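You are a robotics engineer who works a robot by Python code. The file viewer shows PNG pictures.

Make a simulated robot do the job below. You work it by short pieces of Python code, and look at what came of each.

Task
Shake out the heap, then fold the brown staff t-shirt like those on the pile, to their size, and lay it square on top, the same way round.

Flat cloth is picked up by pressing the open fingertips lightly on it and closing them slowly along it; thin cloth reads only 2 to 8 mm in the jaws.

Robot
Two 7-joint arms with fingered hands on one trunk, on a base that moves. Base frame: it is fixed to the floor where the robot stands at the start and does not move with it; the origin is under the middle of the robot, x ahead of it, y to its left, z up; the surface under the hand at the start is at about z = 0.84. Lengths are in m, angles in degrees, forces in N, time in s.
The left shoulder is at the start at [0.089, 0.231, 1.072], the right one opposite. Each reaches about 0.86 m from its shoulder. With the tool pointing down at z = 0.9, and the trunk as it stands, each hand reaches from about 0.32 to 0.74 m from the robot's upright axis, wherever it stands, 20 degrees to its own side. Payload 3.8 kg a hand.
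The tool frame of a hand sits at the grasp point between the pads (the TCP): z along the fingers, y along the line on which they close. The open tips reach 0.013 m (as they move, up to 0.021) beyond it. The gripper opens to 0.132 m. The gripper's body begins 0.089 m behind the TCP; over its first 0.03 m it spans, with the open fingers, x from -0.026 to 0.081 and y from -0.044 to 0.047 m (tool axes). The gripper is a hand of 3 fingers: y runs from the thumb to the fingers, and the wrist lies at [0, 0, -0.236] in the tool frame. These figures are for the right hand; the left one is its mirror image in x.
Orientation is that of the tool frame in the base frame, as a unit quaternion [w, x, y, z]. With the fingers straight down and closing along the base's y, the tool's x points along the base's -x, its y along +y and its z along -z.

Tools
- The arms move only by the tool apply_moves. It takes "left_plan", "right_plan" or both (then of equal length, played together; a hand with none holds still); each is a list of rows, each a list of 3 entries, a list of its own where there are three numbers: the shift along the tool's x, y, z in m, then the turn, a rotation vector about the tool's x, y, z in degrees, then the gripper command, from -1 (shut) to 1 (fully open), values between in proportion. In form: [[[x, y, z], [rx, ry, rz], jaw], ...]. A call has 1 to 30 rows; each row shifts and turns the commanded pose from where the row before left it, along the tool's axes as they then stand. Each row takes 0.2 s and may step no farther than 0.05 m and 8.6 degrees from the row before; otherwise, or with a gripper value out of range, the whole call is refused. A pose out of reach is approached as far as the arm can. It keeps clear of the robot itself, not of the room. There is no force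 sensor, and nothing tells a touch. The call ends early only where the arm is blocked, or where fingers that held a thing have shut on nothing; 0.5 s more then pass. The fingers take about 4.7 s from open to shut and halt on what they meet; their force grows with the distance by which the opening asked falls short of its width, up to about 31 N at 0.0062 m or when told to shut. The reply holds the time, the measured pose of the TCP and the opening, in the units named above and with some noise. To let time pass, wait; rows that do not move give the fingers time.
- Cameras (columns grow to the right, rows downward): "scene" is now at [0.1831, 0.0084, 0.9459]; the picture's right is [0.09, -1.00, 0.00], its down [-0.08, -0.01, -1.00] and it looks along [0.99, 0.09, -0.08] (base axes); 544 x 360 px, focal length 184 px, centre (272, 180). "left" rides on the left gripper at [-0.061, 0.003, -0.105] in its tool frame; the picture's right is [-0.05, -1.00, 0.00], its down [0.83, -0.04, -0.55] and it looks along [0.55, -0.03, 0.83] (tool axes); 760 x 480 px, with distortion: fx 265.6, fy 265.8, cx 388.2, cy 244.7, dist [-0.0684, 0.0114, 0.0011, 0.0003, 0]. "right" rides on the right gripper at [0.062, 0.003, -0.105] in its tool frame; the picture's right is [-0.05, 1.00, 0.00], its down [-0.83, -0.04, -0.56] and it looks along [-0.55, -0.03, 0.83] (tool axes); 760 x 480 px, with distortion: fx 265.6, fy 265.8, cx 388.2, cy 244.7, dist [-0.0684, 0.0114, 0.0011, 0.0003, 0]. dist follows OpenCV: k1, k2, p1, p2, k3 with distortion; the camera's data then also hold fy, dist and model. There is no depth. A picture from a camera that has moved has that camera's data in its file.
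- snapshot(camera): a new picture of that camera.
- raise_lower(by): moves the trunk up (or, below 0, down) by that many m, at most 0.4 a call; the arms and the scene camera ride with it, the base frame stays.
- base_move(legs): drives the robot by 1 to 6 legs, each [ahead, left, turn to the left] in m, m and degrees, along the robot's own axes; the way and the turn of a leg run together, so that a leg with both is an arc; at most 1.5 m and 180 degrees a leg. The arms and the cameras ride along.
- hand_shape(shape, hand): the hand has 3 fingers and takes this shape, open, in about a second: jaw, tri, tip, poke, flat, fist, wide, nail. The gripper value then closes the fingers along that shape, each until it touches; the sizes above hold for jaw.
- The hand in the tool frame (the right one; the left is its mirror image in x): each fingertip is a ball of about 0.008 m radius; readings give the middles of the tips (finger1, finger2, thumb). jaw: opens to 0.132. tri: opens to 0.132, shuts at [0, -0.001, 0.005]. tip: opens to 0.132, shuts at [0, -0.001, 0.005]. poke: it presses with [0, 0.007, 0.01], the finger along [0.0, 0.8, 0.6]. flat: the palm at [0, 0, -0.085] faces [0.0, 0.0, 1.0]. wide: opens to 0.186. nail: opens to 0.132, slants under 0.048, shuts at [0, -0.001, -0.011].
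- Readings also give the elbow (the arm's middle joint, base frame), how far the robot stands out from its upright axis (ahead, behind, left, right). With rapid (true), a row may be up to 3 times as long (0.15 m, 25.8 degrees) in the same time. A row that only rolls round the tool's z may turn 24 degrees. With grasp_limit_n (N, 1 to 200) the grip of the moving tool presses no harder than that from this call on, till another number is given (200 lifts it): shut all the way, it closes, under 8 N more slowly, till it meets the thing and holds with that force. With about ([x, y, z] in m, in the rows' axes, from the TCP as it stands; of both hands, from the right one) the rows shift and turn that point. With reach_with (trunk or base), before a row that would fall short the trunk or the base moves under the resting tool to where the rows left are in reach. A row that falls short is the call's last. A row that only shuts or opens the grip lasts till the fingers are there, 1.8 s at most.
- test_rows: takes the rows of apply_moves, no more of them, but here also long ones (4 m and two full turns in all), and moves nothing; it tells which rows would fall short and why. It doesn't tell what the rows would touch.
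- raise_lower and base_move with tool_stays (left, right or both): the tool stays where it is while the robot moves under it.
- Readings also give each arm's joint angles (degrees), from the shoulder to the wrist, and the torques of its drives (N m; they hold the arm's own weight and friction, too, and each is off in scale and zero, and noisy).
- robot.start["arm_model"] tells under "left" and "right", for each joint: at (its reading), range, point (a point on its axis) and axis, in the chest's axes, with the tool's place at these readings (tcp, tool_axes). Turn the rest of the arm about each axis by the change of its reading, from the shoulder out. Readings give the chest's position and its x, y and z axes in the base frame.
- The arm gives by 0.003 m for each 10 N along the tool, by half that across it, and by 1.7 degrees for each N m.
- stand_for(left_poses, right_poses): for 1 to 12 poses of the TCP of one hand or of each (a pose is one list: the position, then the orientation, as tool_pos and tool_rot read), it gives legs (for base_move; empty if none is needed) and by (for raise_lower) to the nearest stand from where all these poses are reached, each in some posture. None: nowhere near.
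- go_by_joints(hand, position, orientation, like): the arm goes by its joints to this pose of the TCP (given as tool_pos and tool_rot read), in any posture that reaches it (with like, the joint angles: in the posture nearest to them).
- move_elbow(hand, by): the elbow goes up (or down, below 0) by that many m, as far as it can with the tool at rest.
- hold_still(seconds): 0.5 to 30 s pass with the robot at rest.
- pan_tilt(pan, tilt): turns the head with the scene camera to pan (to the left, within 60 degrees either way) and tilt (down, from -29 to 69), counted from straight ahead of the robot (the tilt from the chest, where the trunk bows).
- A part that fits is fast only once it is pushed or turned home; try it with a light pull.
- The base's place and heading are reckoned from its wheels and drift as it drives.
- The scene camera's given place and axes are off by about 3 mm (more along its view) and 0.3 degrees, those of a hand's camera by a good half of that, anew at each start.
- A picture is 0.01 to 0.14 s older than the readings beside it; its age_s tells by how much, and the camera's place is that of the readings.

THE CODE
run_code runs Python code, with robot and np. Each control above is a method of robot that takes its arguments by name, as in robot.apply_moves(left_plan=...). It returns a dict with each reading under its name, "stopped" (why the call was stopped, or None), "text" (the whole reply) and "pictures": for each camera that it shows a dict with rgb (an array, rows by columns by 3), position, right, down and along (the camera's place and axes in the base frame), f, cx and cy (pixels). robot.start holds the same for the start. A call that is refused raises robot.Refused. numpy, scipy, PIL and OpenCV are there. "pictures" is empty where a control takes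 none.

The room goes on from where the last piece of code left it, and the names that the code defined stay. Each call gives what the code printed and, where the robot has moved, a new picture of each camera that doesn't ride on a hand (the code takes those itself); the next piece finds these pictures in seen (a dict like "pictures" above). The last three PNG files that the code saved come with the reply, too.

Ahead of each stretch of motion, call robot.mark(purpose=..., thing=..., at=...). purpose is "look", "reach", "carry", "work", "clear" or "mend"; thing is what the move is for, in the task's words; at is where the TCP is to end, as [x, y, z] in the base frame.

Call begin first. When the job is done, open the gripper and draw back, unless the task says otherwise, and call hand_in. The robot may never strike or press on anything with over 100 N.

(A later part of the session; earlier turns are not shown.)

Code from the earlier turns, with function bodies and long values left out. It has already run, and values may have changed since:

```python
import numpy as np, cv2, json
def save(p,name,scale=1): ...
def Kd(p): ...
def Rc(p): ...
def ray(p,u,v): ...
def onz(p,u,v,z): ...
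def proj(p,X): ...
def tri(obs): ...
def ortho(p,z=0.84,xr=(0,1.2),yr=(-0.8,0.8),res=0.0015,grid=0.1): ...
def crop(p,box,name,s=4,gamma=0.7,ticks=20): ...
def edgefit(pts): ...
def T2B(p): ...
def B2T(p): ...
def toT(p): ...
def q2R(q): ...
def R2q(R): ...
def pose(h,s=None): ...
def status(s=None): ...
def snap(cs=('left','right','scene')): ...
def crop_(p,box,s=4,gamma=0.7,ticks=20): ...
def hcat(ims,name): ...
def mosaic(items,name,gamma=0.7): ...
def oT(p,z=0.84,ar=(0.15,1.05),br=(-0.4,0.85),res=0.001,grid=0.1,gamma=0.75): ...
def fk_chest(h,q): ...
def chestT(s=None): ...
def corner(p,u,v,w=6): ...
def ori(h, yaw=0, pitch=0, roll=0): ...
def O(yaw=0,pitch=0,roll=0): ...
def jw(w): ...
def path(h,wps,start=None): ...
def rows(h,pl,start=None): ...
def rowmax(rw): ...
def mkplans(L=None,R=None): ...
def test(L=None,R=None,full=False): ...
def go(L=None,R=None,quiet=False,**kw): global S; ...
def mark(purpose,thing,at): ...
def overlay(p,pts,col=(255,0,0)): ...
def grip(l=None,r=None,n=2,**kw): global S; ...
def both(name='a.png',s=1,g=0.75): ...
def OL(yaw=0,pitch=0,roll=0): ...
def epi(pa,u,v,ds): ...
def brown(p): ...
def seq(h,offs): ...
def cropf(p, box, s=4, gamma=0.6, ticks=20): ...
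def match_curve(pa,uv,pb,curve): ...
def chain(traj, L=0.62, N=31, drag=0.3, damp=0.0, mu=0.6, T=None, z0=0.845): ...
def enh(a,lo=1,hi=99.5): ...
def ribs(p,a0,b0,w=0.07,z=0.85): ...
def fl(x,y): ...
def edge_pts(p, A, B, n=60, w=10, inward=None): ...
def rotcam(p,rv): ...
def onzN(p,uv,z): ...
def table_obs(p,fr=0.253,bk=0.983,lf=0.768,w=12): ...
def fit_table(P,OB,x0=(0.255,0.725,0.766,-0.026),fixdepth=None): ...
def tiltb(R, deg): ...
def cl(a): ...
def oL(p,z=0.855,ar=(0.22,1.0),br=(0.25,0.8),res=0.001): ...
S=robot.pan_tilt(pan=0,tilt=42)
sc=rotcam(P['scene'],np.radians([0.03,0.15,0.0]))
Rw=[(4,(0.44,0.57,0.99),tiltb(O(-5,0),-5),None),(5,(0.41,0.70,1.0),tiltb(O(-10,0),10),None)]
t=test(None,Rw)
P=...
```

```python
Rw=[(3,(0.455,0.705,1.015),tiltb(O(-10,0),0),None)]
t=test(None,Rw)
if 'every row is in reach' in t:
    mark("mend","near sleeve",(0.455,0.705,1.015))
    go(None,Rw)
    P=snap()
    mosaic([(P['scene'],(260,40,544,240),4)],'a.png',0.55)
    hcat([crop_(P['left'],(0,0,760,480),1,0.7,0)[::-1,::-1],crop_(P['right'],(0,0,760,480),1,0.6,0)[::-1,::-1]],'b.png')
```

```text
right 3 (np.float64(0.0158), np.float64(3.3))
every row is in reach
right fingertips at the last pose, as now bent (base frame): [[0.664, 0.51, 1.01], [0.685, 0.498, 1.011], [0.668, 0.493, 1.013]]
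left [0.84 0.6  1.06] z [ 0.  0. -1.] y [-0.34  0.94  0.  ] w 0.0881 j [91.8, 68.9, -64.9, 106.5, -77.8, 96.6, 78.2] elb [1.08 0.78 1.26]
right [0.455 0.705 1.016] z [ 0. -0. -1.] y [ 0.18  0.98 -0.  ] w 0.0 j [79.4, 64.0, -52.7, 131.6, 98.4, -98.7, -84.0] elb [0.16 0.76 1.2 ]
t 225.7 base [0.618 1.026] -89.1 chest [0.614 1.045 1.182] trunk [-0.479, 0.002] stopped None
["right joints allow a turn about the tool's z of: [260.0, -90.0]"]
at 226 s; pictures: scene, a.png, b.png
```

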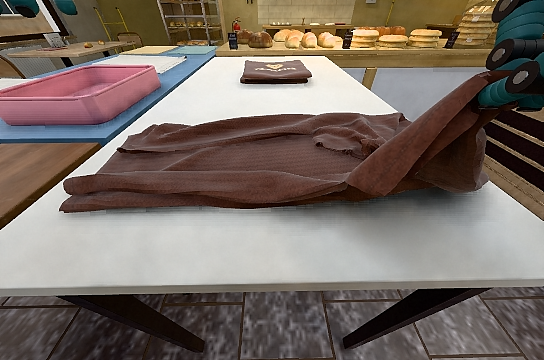

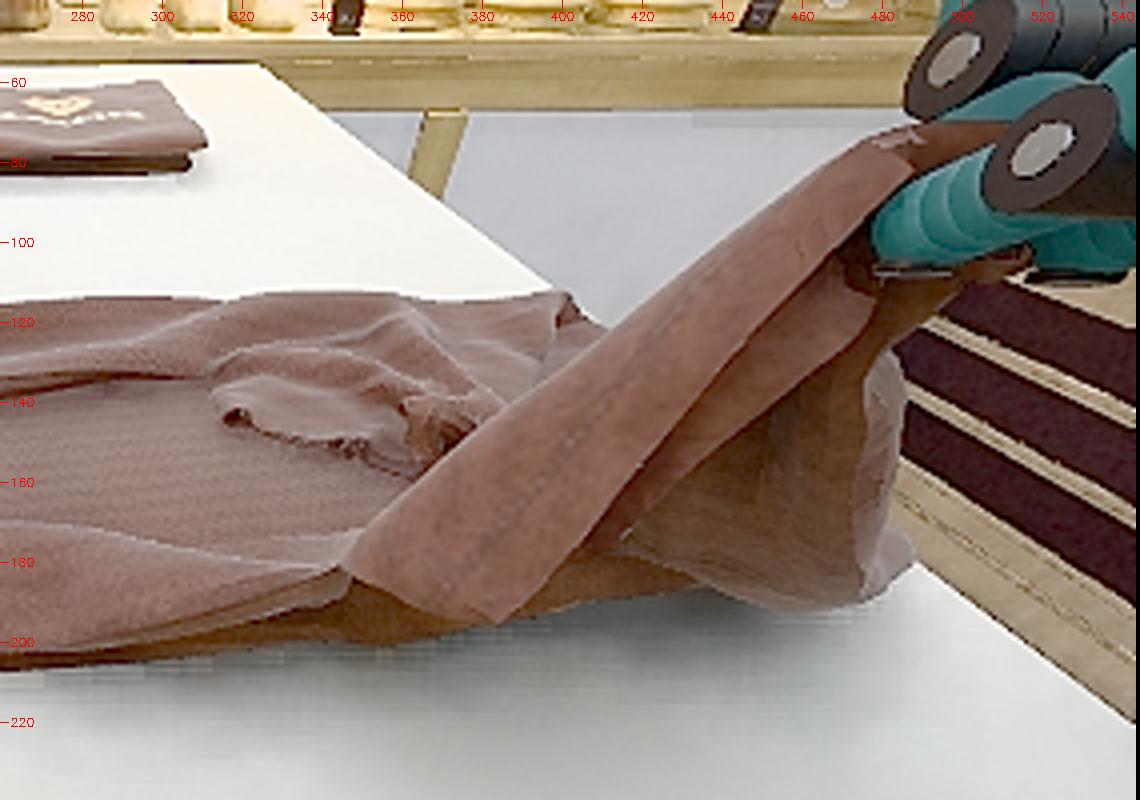

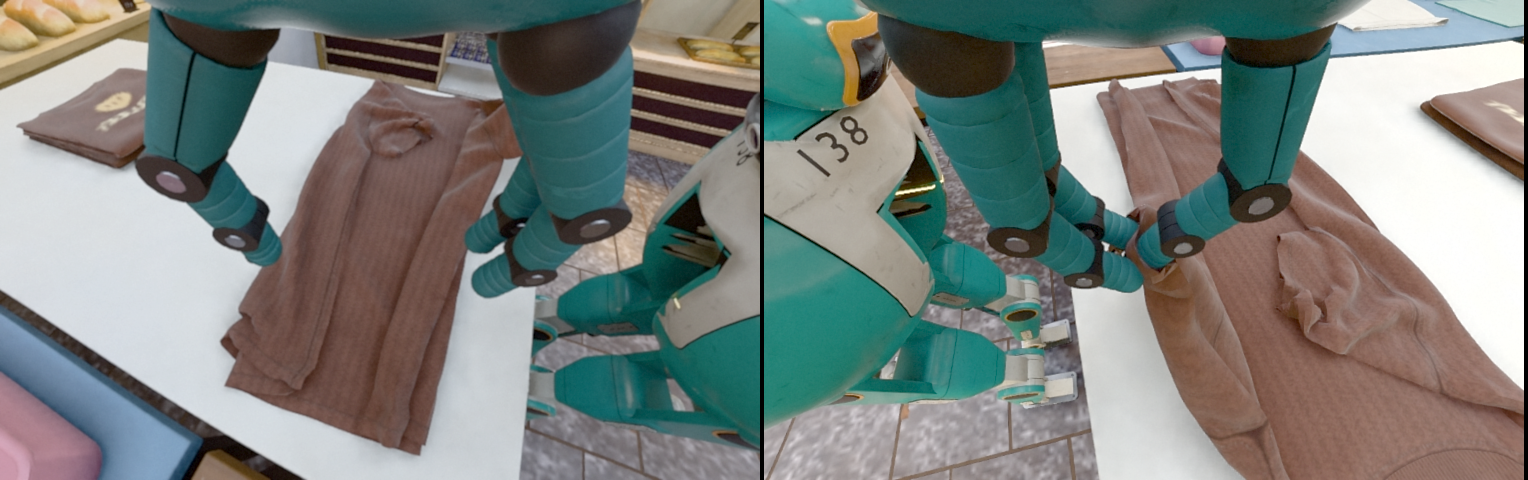

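```python
status()
P=snap(['scene','left','right'])
print(type(P), list(P.keys()) if isinstance(P,dict) else len(P))
import inspect
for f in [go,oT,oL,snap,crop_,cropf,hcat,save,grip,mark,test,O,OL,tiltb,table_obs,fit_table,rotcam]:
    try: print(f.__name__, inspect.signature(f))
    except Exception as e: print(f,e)
```

```text
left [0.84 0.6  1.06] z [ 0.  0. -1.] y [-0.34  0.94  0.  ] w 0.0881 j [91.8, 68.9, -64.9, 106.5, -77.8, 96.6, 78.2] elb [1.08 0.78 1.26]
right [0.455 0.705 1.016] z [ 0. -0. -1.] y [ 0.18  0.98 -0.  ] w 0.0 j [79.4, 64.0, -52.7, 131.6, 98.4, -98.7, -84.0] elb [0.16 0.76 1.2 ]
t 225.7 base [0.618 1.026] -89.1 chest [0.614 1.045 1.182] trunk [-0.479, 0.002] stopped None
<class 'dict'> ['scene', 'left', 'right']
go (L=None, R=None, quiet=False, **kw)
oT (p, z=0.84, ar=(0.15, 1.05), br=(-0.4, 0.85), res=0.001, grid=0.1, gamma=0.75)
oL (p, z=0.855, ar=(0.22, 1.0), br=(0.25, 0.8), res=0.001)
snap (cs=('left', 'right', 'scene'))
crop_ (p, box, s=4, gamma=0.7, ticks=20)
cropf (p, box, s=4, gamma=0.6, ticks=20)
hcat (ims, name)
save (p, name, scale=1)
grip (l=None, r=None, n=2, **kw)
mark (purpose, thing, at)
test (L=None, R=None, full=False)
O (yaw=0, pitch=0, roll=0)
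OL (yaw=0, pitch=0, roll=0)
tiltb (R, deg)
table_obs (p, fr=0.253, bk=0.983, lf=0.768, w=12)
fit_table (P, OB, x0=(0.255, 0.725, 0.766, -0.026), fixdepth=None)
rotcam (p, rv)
at 226 s; pictures: none, as the robot has not moved
```

```python
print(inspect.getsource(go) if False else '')
save(P['scene'],'sc.png',2)
im=oL(P['scene'])
print(type(im))
hcat([oL(P['scene']),oL(P['left'])],'o.png')
save(P['right'],'r.png',1)
```

```text
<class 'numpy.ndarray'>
at 226 s; pictures: sc.png, o.png, r.png
```

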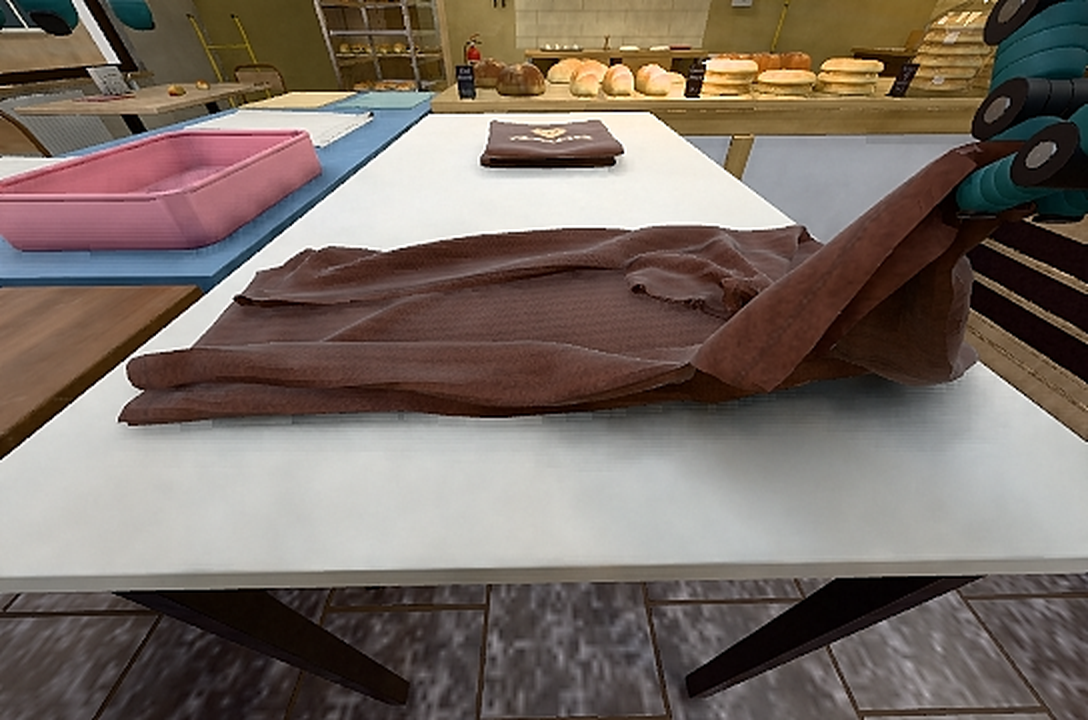

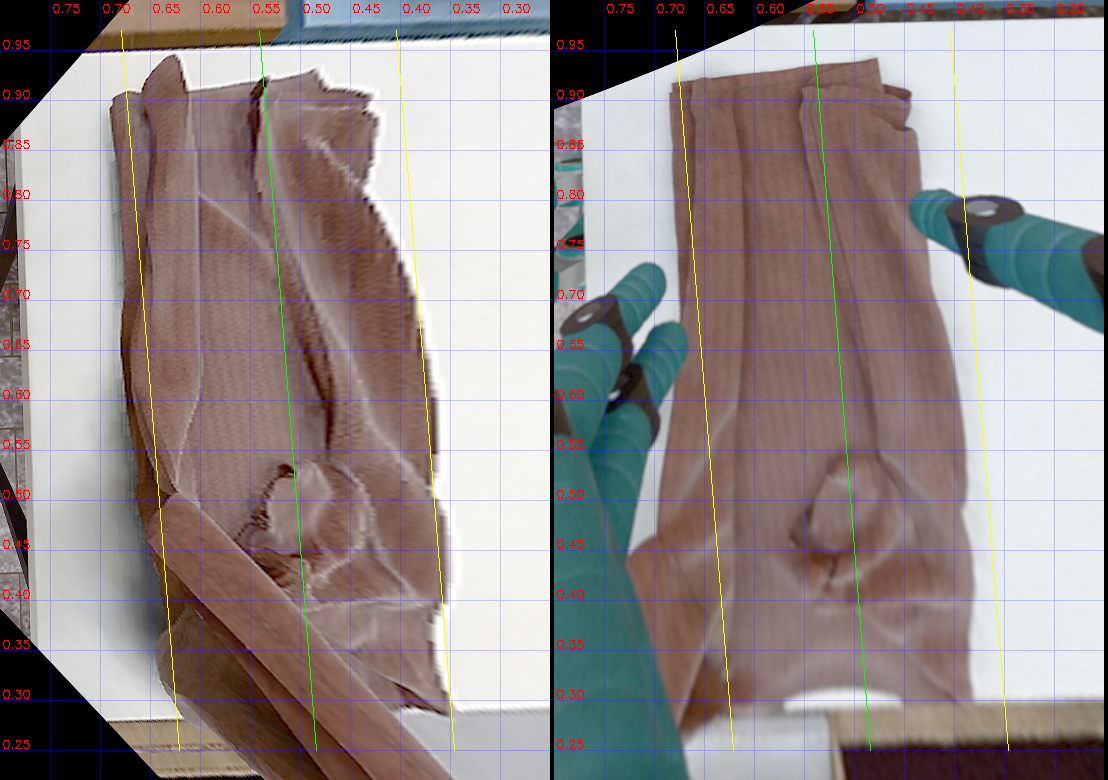

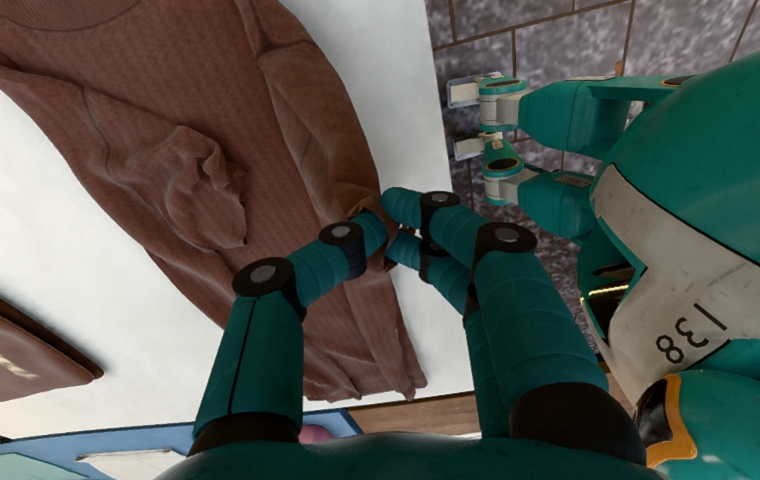

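```python
a=cropf(P['right'],(0,0,460,420),s=2.5,gamma=0.6,ticks=40)
hcat([a],'r.png')
hcat([oT(P['right'],z=0.85,ar=(0.2,1.0),br=(0.25,0.8))],'o.png')
hcat([crop_(P['scene'],(330,50,544,230),s=5)],'sc.png')
```

```text
at 226 s; pictures: r.png, o.png, sc.png
```

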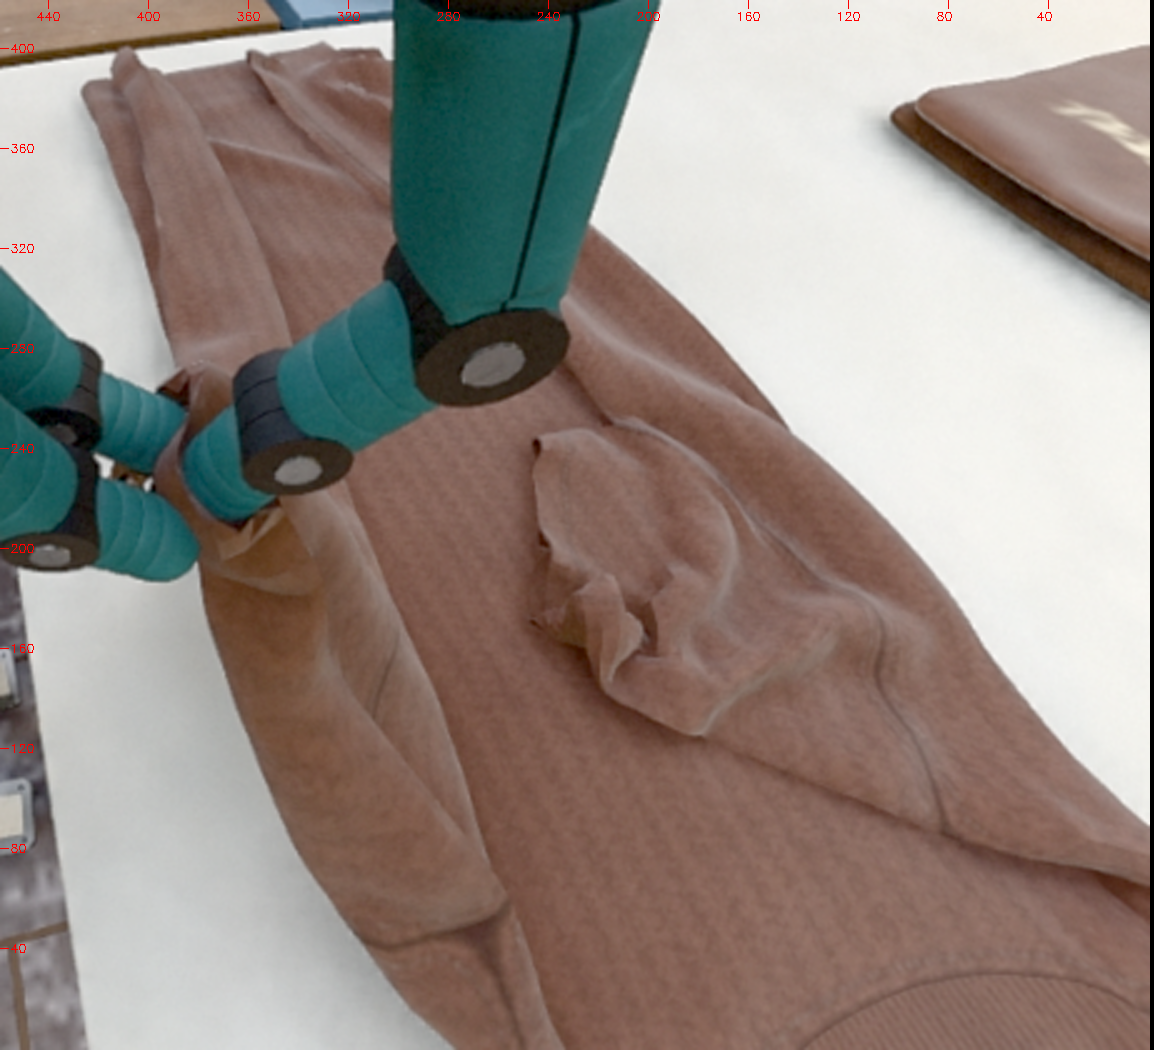

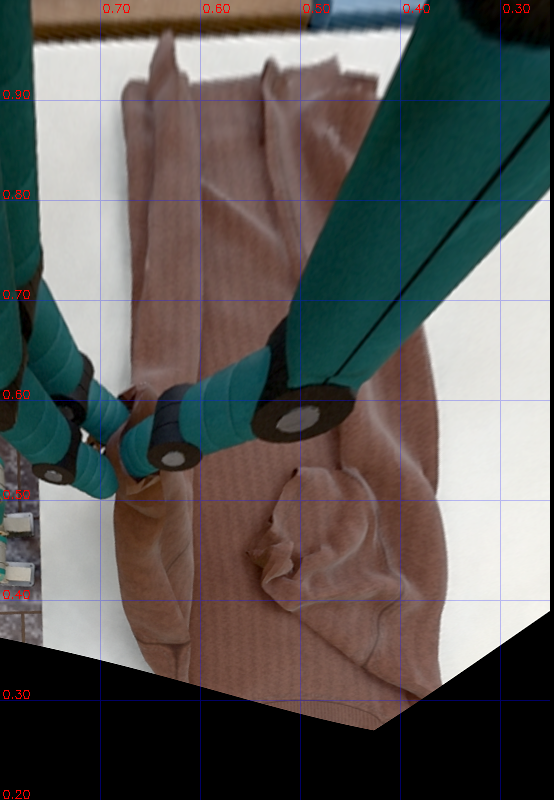

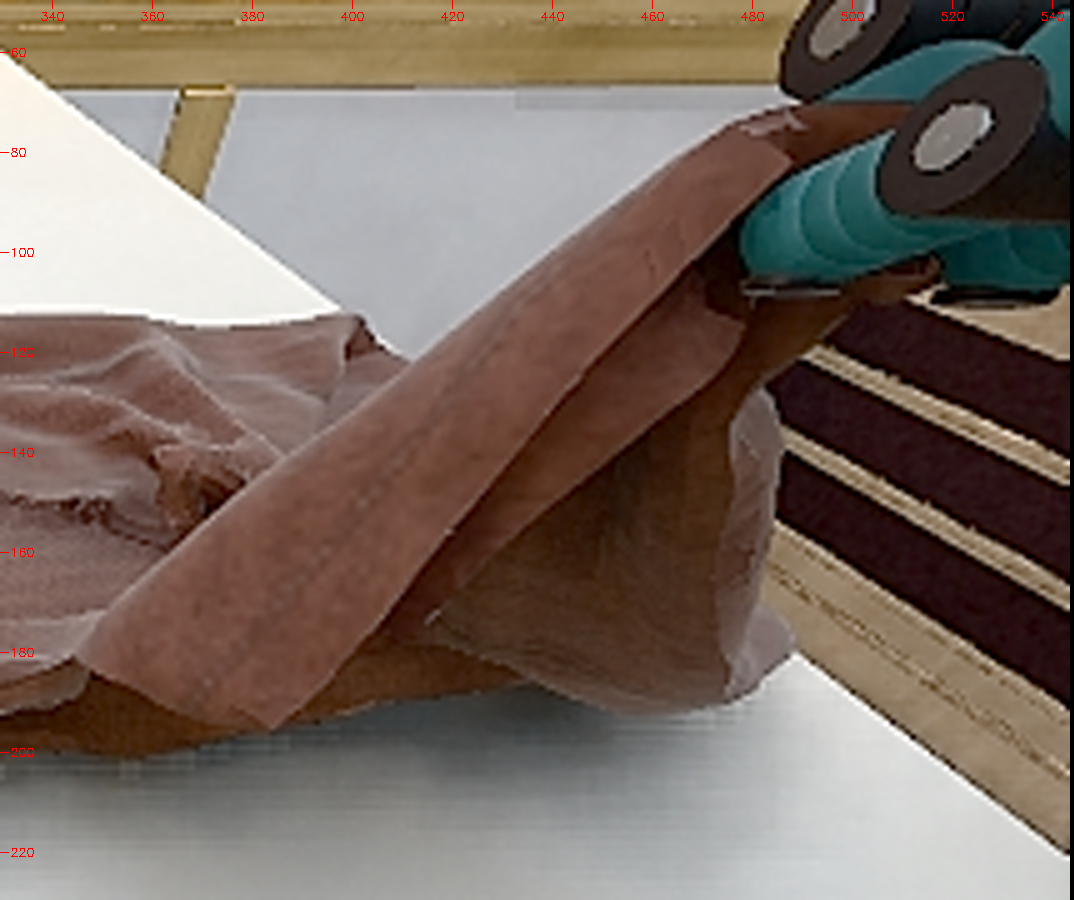

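```python
mark('work','brown staff t-shirt (near sleeve)',(0.41,0.505,0.888))
Rw=[(3,(0.425,0.615,0.985),O(-12,0),None),(2,(0.41,0.555,0.945),tiltb(O(-14,0),-6),None)]
t=test(None,Rw+[(2,(0.41,0.505,0.888),tiltb(O(-14,0),-12),None)]); print(t)
go(None,Rw)
P=snap(['scene','left','right'])
hcat([oL(P['scene']),oL(P['left'])],'o.png')
save(P['scene'],'sc.png',2)
hcat([cropf(P['right'],(0,0,760,480),s=1.5,gamma=0.6,ticks=40)],'r.png')
```

```text
right 7 (np.float64(0.0389), np.float64(3.2))
every row is in reach
right fingertips at the last pose, as now bent (base frame): [[0.553, 0.34, 0.884], [0.573, 0.326, 0.883], [0.556, 0.323, 0.883]]
{'stopped': None, 'text': 'every row is in reach\nright fingertips at the last pose, as now bent (base frame): [[0.553, 0.34, 0.884], [0.573, 0.326, 0.883], [0.556, 0.323, 0.883]]', 'every row is in reach': '', 'right fingertips at the last pose, as now bent (base frame)': [[0.553, 0.34, 0.884], [0.573, 0.326, 0.883], [0.556, 0.323, 0.883]], 'pictures': {}}
left [0.84 0.6  1.06] z [ 0.  0. -1.] y [-0.34  0.94  0.  ] w 0.0881 j [91.8, 68.9, -64.9, 106.6, -77.8, 96.6, 78.2] elb [1.08 0.78 1.26]
right [0.409 0.555 0.944] z [-0.    0.11 -0.99] y [0.24 0.96 0.1 ] w 0.0 j [76.2, 56.0, -60.0, 92.9, 89.7, -97.2, -113.1] elb [0.19 0.73 1.16]
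t 227.3 base [0.618 1.026] -89.1 chest [0.614 1.045 1.182] trunk [-0.479, 0.002] stopped None
["right joints allow a turn about the tool's z of: [280.0, -50.0]"]
at 228 s; pictures: scene, o.png, sc.png, r.png
```

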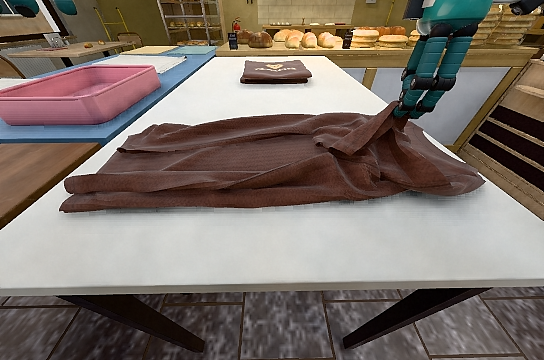

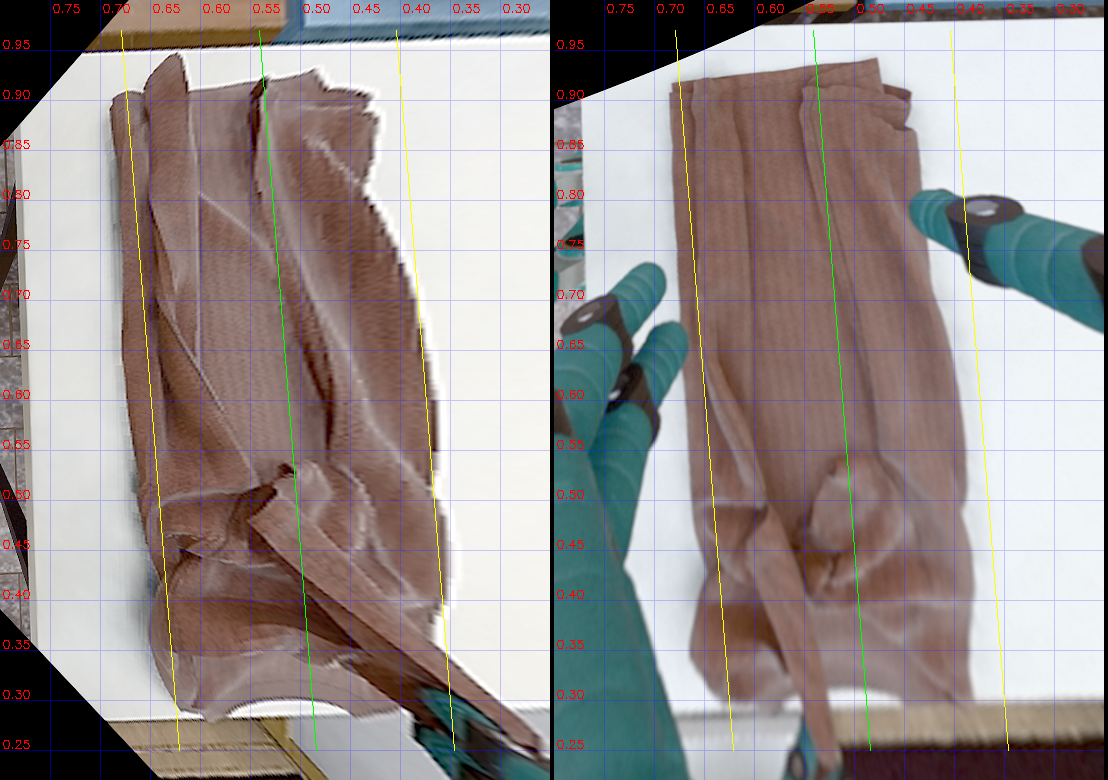

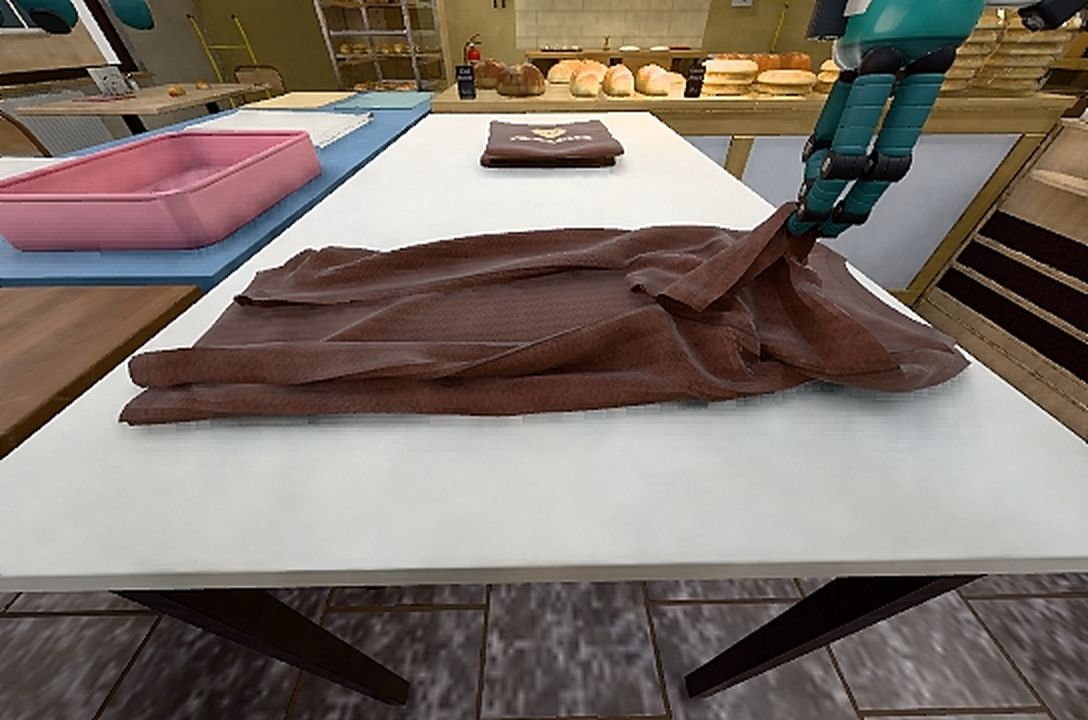

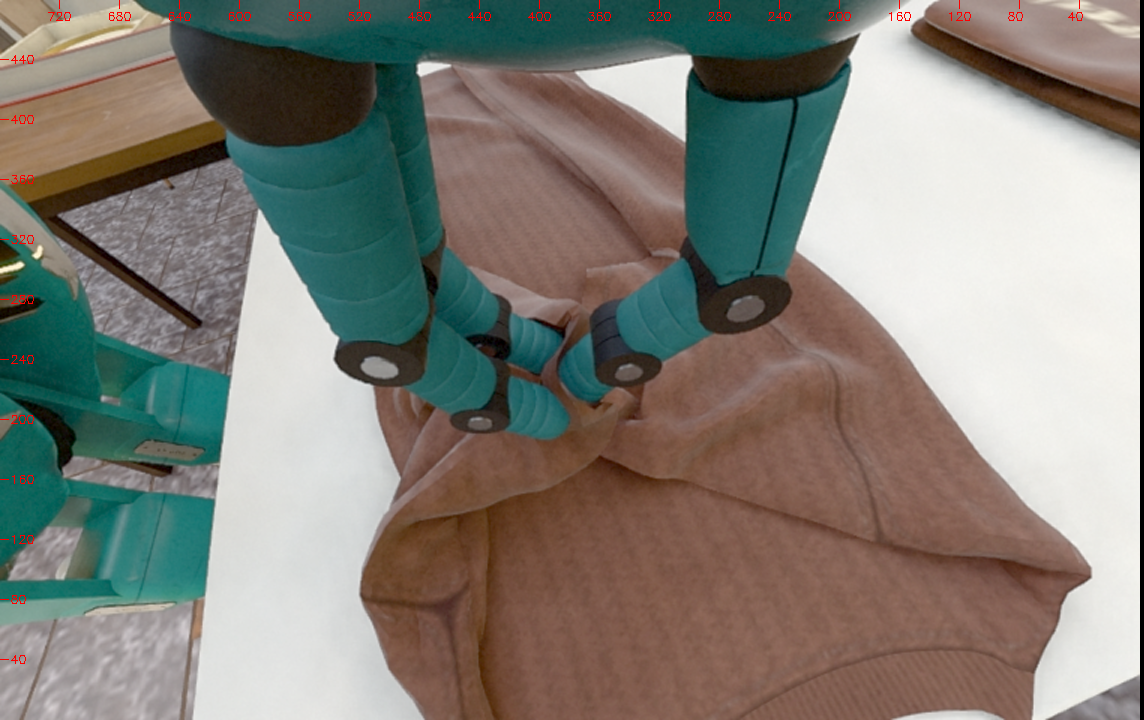

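```python
go(None,[(2,(0.418,0.505,0.893),tiltb(O(-14,0),-12),None)])
P=snap(['scene','left','right'])
hcat([oL(P['scene']),oL(P['left']),oL(P['right'])],'o.png')
save(P['scene'],'sc.png',2)
hcat([cropf(P['right'],(0,0,760,480),s=1.5,gamma=0.6,ticks=40)],'r.png')
```

```text
left [0.84 0.6  1.06] z [ 0.  0. -1.] y [-0.34  0.94  0.  ] w 0.0881 j [91.8, 68.9, -64.9, 106.5, -77.8, 96.6, 78.2] elb [1.08 0.78 1.26]
right [0.418 0.505 0.893] z [ 0.    0.21 -0.98] y [0.24 0.95 0.2 ] w 0.0 j [77.6, 43.3, -63.4, 67.2, 88.0, -97.3, -126.7] elb [0.25 0.71 1.14]
t 228.9 base [0.618 1.026] -89.1 chest [0.614 1.045 1.182] trunk [-0.479, 0.002] stopped None
["right joints allow a turn about the tool's z of: [300.0, -40.0]"]
at 229 s; pictures: scene, o.png, sc.png, r.png
```

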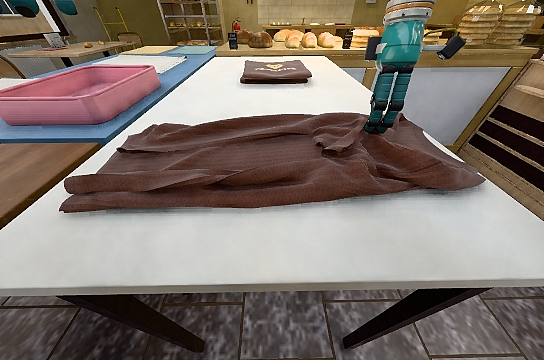

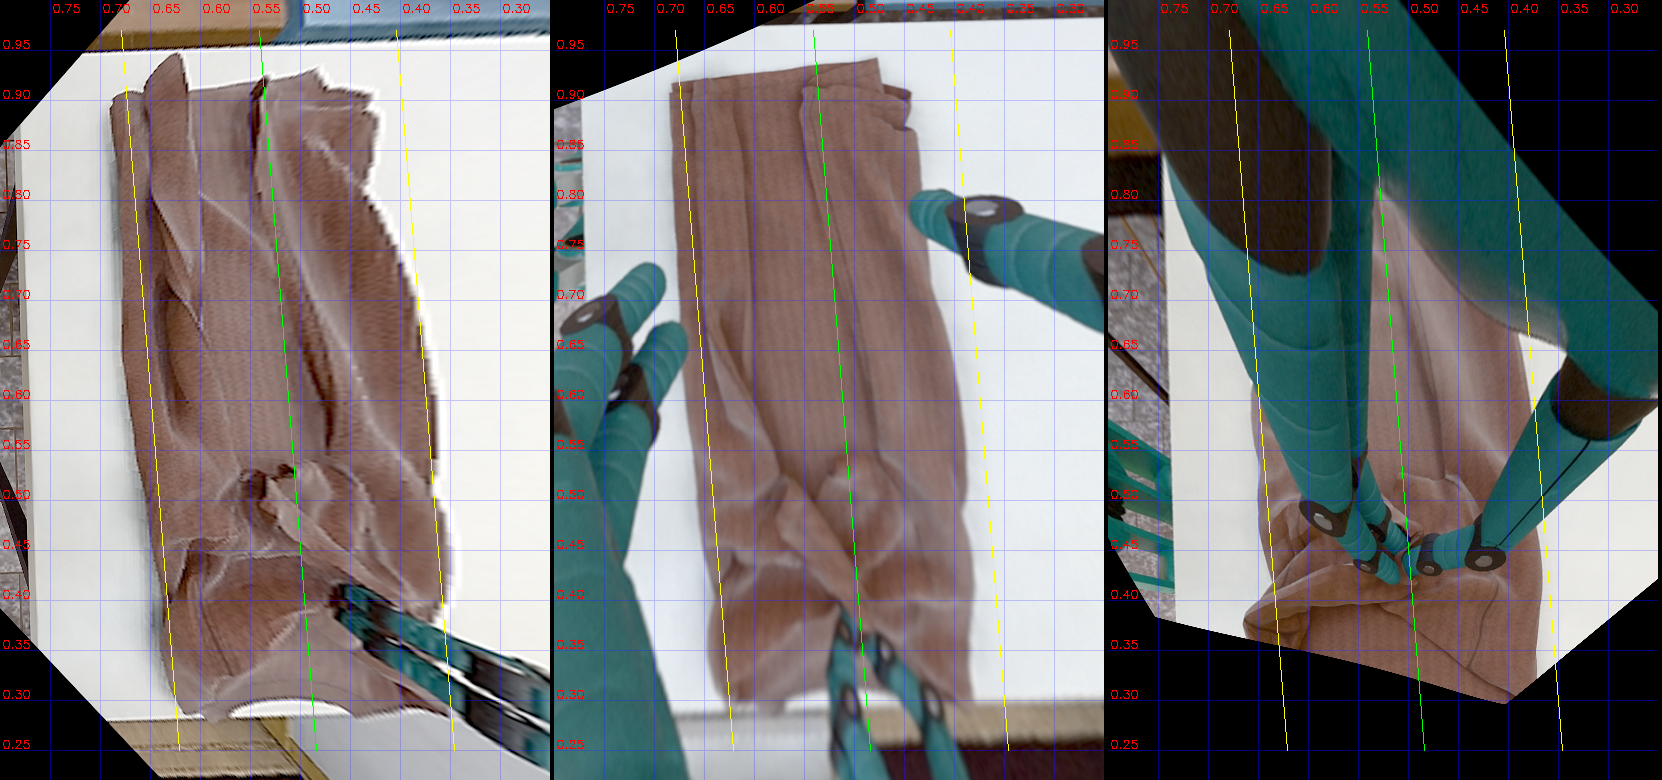

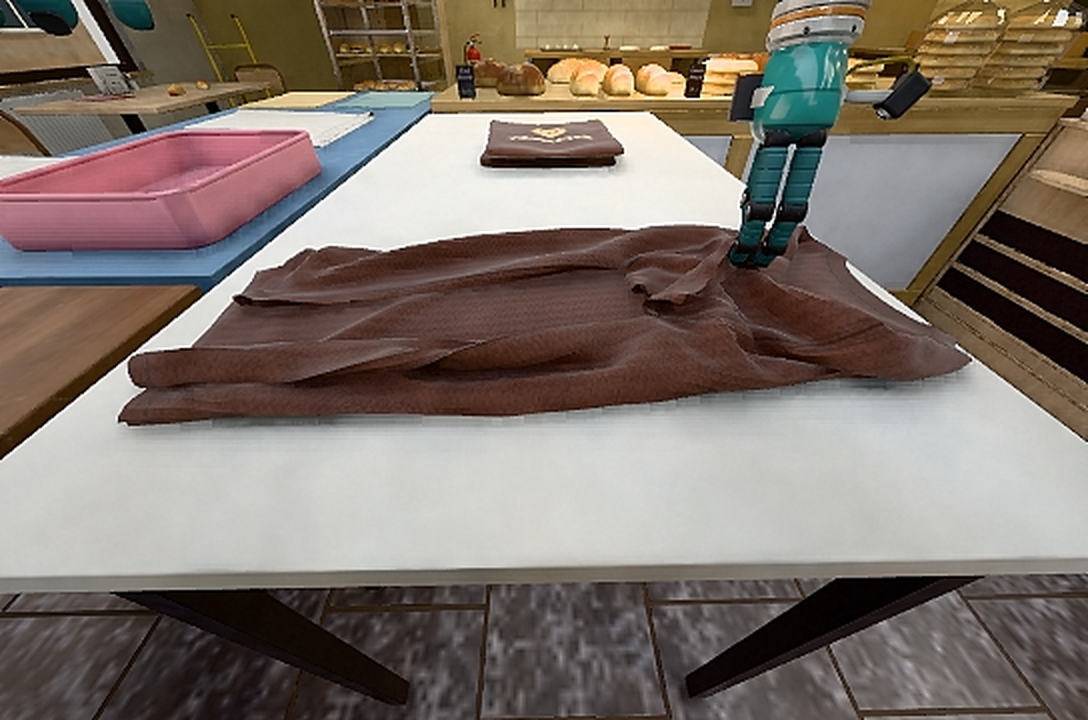

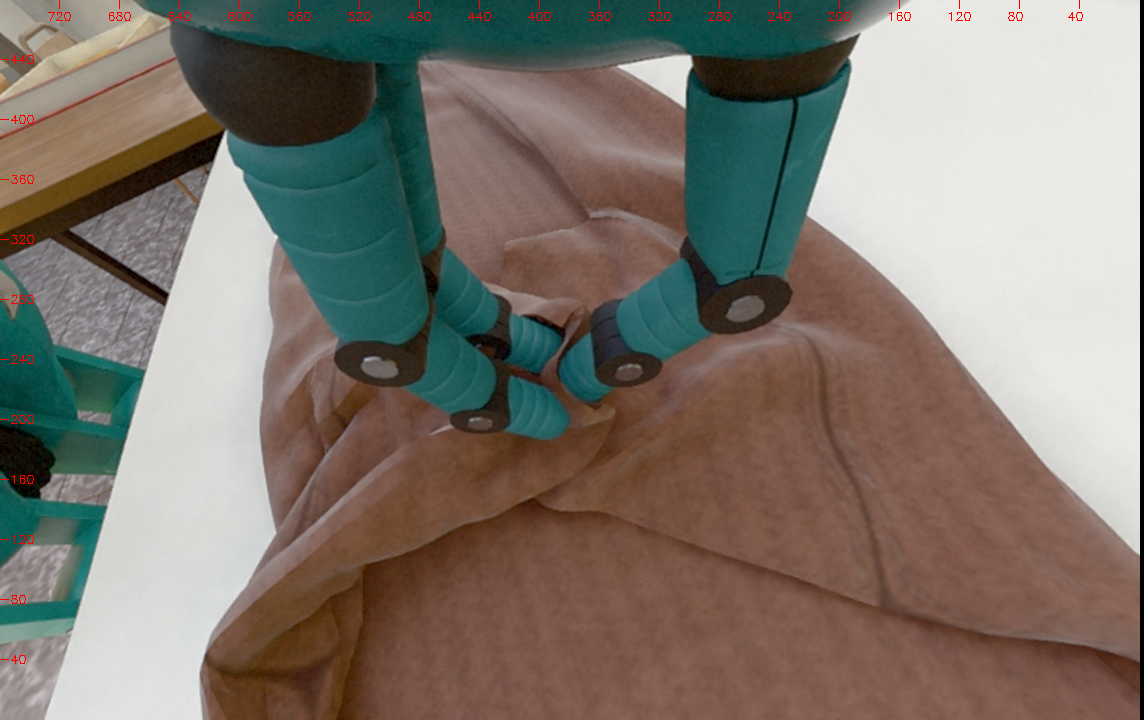

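```python
mark('clear','brown staff t-shirt (near sleeve)',(0.40,0.50,0.96))
grip(None,jw(0.035),1)
go(None,[(2,(0.395,0.495,0.945),tiltb(O(-14,0),-10),None)])
P=snap(['scene','left','right'])
hcat([oL(P['scene']),oL(P['left']),oL(P['right'])],'o.png')
save(P['scene'],'sc.png',2)
hcat([cropf(P['right'],(0,0,760,480),s=1.5,gamma=0.6,ticks=40)],'r.png')
```

```text
left [0.84 0.6  1.06] z [ 0.  0. -1.] y [-0.34  0.94  0.  ] w 0.0881 j [91.8, 68.9, -64.9, 106.5, -77.8, 96.6, 78.2] elb [1.08 0.78 1.26]
right [0.419 0.505 0.894] z [ 0.    0.21 -0.98] y [0.24 0.95 0.2 ] w 0.0363 j [77.6, 43.4, -63.4, 67.3, 88.0, -97.3, -126.5] elb [0.25 0.7  1.14]
t 230.4 base [0.618 1.026] -89.1 chest [0.614 1.045 1.182] trunk [-0.479, 0.002] stopped None
left [0.84  0.6   1.059] z [ 0.  0. -1.] y [-0.34  0.94  0.  ] w 0.0881 j [91.8, 68.9, -64.9, 106.5, -77.8, 96.6, 78.2] elb [1.08 0.78 1.26]
right [0.394 0.495 0.945] z [-0.    0.18 -0.98] y [0.24 0.95 0.17] w 0.0355 j [80.7, 47.4, -61.1, 68.3, 89.1, -101.3, -128.0] elb [0.24 0.71 1.16]
t 231.5 base [0.618 1.026] -89.1 chest [0.614 1.045 1.182] trunk [-0.479, 0.002] stopped None
["right joints allow a turn about the tool's z of: [300.0, -40.0]"]
at 232 s; pictures: scene, o.png, sc.png, r.png
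```

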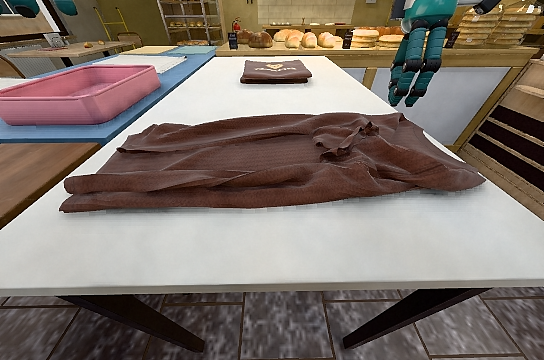

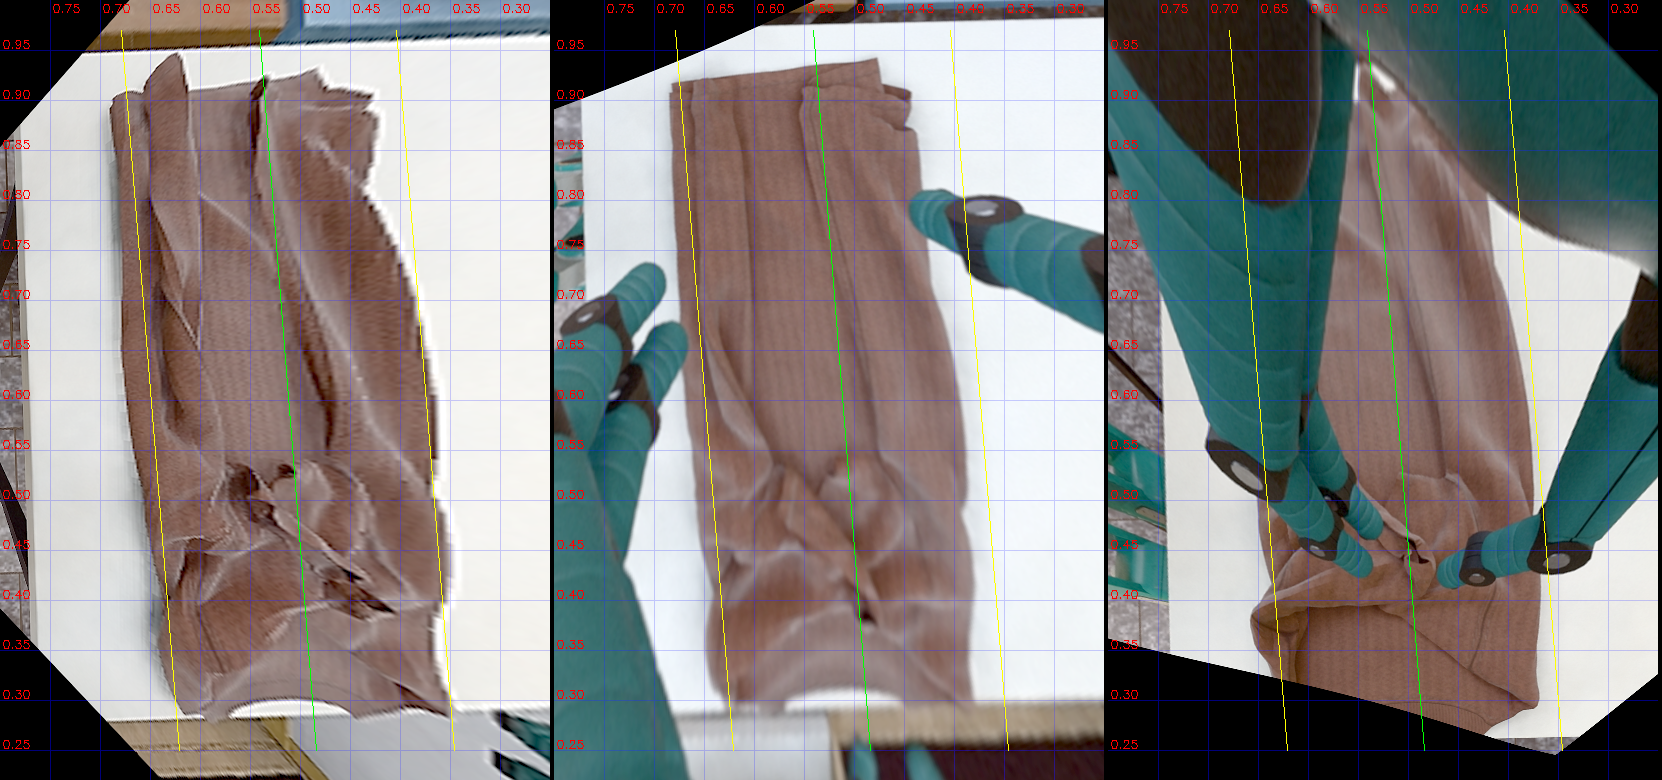

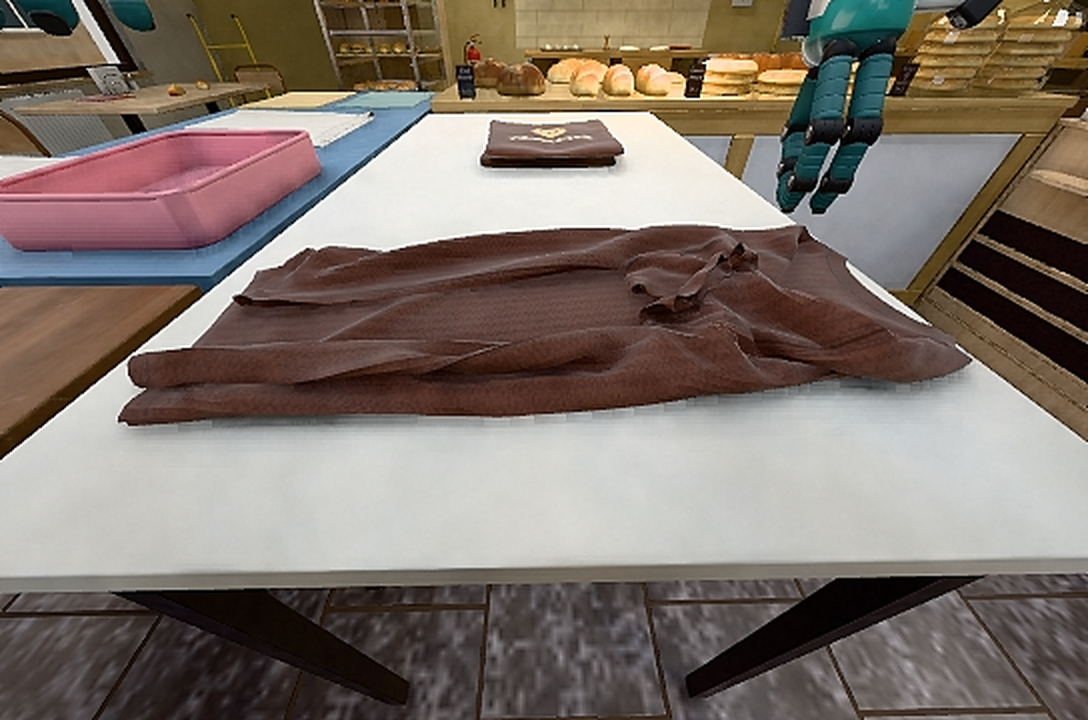

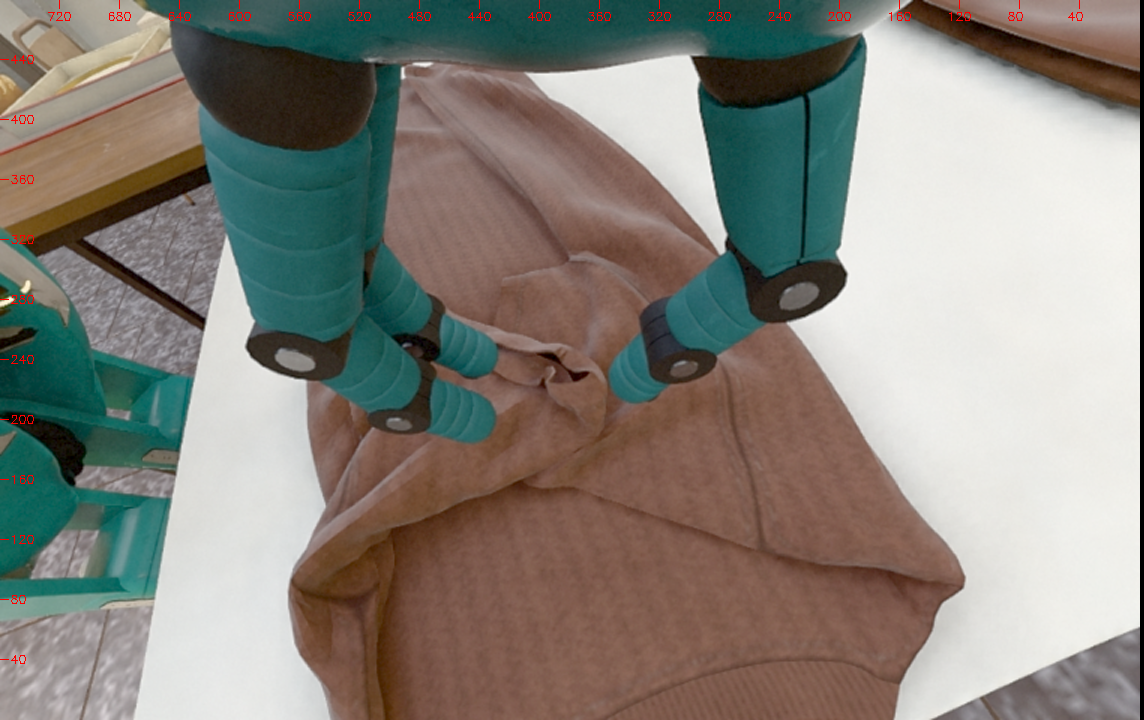

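```python
for k,v in S.items():
    if k not in('text','pictures'): print(k, v)
am=robot.start['arm_model']
for h in ('left','right'):
    print(h, {k:(v if k!='joints' else '') for k,v in am[h].items()} if isinstance(am[h],dict) else am[h])
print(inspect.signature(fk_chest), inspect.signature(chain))
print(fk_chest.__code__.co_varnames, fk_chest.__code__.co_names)
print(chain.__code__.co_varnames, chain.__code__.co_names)
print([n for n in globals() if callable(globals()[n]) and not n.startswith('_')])
```

```text
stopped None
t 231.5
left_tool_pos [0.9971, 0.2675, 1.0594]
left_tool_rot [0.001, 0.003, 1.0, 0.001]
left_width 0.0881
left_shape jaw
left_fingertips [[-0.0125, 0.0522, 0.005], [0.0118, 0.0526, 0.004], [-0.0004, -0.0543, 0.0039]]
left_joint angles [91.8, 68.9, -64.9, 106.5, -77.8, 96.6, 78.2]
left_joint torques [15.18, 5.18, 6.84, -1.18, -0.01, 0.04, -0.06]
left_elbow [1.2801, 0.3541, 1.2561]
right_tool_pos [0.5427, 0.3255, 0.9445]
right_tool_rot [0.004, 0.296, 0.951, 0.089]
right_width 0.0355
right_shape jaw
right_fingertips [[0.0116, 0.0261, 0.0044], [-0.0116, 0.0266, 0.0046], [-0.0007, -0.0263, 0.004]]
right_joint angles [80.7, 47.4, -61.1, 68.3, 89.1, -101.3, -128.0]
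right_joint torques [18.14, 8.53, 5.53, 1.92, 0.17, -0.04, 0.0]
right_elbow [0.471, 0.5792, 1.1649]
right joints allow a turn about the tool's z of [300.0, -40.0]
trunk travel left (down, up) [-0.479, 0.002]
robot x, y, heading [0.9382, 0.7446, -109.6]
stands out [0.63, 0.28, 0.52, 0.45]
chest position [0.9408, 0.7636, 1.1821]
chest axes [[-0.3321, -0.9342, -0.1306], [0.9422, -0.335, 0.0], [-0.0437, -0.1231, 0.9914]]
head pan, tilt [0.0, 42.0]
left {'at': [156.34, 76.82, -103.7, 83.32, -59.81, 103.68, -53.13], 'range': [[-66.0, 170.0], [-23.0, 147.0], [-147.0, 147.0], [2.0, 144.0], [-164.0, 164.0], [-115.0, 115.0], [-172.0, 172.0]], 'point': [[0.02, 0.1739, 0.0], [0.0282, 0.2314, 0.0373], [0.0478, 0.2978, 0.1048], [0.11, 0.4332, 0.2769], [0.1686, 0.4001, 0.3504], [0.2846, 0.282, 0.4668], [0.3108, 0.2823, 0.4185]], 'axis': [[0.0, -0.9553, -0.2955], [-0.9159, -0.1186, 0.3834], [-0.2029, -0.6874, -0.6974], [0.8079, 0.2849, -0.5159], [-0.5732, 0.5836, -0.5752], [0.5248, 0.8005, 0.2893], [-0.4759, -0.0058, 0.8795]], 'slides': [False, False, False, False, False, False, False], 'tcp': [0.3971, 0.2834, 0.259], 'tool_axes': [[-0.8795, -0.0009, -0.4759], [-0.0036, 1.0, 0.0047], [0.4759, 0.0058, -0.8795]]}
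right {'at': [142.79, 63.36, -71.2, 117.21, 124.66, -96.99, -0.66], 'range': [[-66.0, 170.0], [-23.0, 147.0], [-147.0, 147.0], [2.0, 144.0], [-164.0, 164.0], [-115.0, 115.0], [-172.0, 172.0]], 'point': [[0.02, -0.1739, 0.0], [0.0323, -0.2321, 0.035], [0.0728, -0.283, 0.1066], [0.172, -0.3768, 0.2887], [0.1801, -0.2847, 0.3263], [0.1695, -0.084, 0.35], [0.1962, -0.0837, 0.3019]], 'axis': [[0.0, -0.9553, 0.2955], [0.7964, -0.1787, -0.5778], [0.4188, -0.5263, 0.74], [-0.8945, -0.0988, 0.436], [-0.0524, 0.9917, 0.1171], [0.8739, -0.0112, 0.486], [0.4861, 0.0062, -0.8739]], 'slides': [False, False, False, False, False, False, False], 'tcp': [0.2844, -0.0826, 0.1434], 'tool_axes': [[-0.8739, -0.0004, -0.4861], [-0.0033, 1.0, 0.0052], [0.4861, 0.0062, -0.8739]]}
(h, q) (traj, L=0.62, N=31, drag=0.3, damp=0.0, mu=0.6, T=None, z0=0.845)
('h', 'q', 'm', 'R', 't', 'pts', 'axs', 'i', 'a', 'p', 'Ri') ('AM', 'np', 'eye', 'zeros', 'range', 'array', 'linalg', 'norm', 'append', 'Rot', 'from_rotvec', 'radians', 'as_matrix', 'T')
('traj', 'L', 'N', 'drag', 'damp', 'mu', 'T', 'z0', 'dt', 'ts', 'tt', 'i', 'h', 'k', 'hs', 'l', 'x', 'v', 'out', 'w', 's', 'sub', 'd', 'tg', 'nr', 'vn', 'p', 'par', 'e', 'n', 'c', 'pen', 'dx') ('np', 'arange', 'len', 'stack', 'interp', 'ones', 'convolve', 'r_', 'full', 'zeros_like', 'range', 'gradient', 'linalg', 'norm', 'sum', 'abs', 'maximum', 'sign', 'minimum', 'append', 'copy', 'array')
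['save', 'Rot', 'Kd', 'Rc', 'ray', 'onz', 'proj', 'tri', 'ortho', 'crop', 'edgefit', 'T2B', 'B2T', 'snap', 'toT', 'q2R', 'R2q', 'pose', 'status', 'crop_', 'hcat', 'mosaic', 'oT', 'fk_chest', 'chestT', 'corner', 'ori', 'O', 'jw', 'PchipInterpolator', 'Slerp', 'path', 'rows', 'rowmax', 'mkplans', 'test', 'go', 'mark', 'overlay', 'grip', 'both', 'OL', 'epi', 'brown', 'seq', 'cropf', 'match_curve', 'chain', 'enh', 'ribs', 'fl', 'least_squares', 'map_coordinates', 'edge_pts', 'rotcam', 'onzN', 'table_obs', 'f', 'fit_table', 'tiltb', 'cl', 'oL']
at 232 s; pictures: none, as the robot has not moved
```

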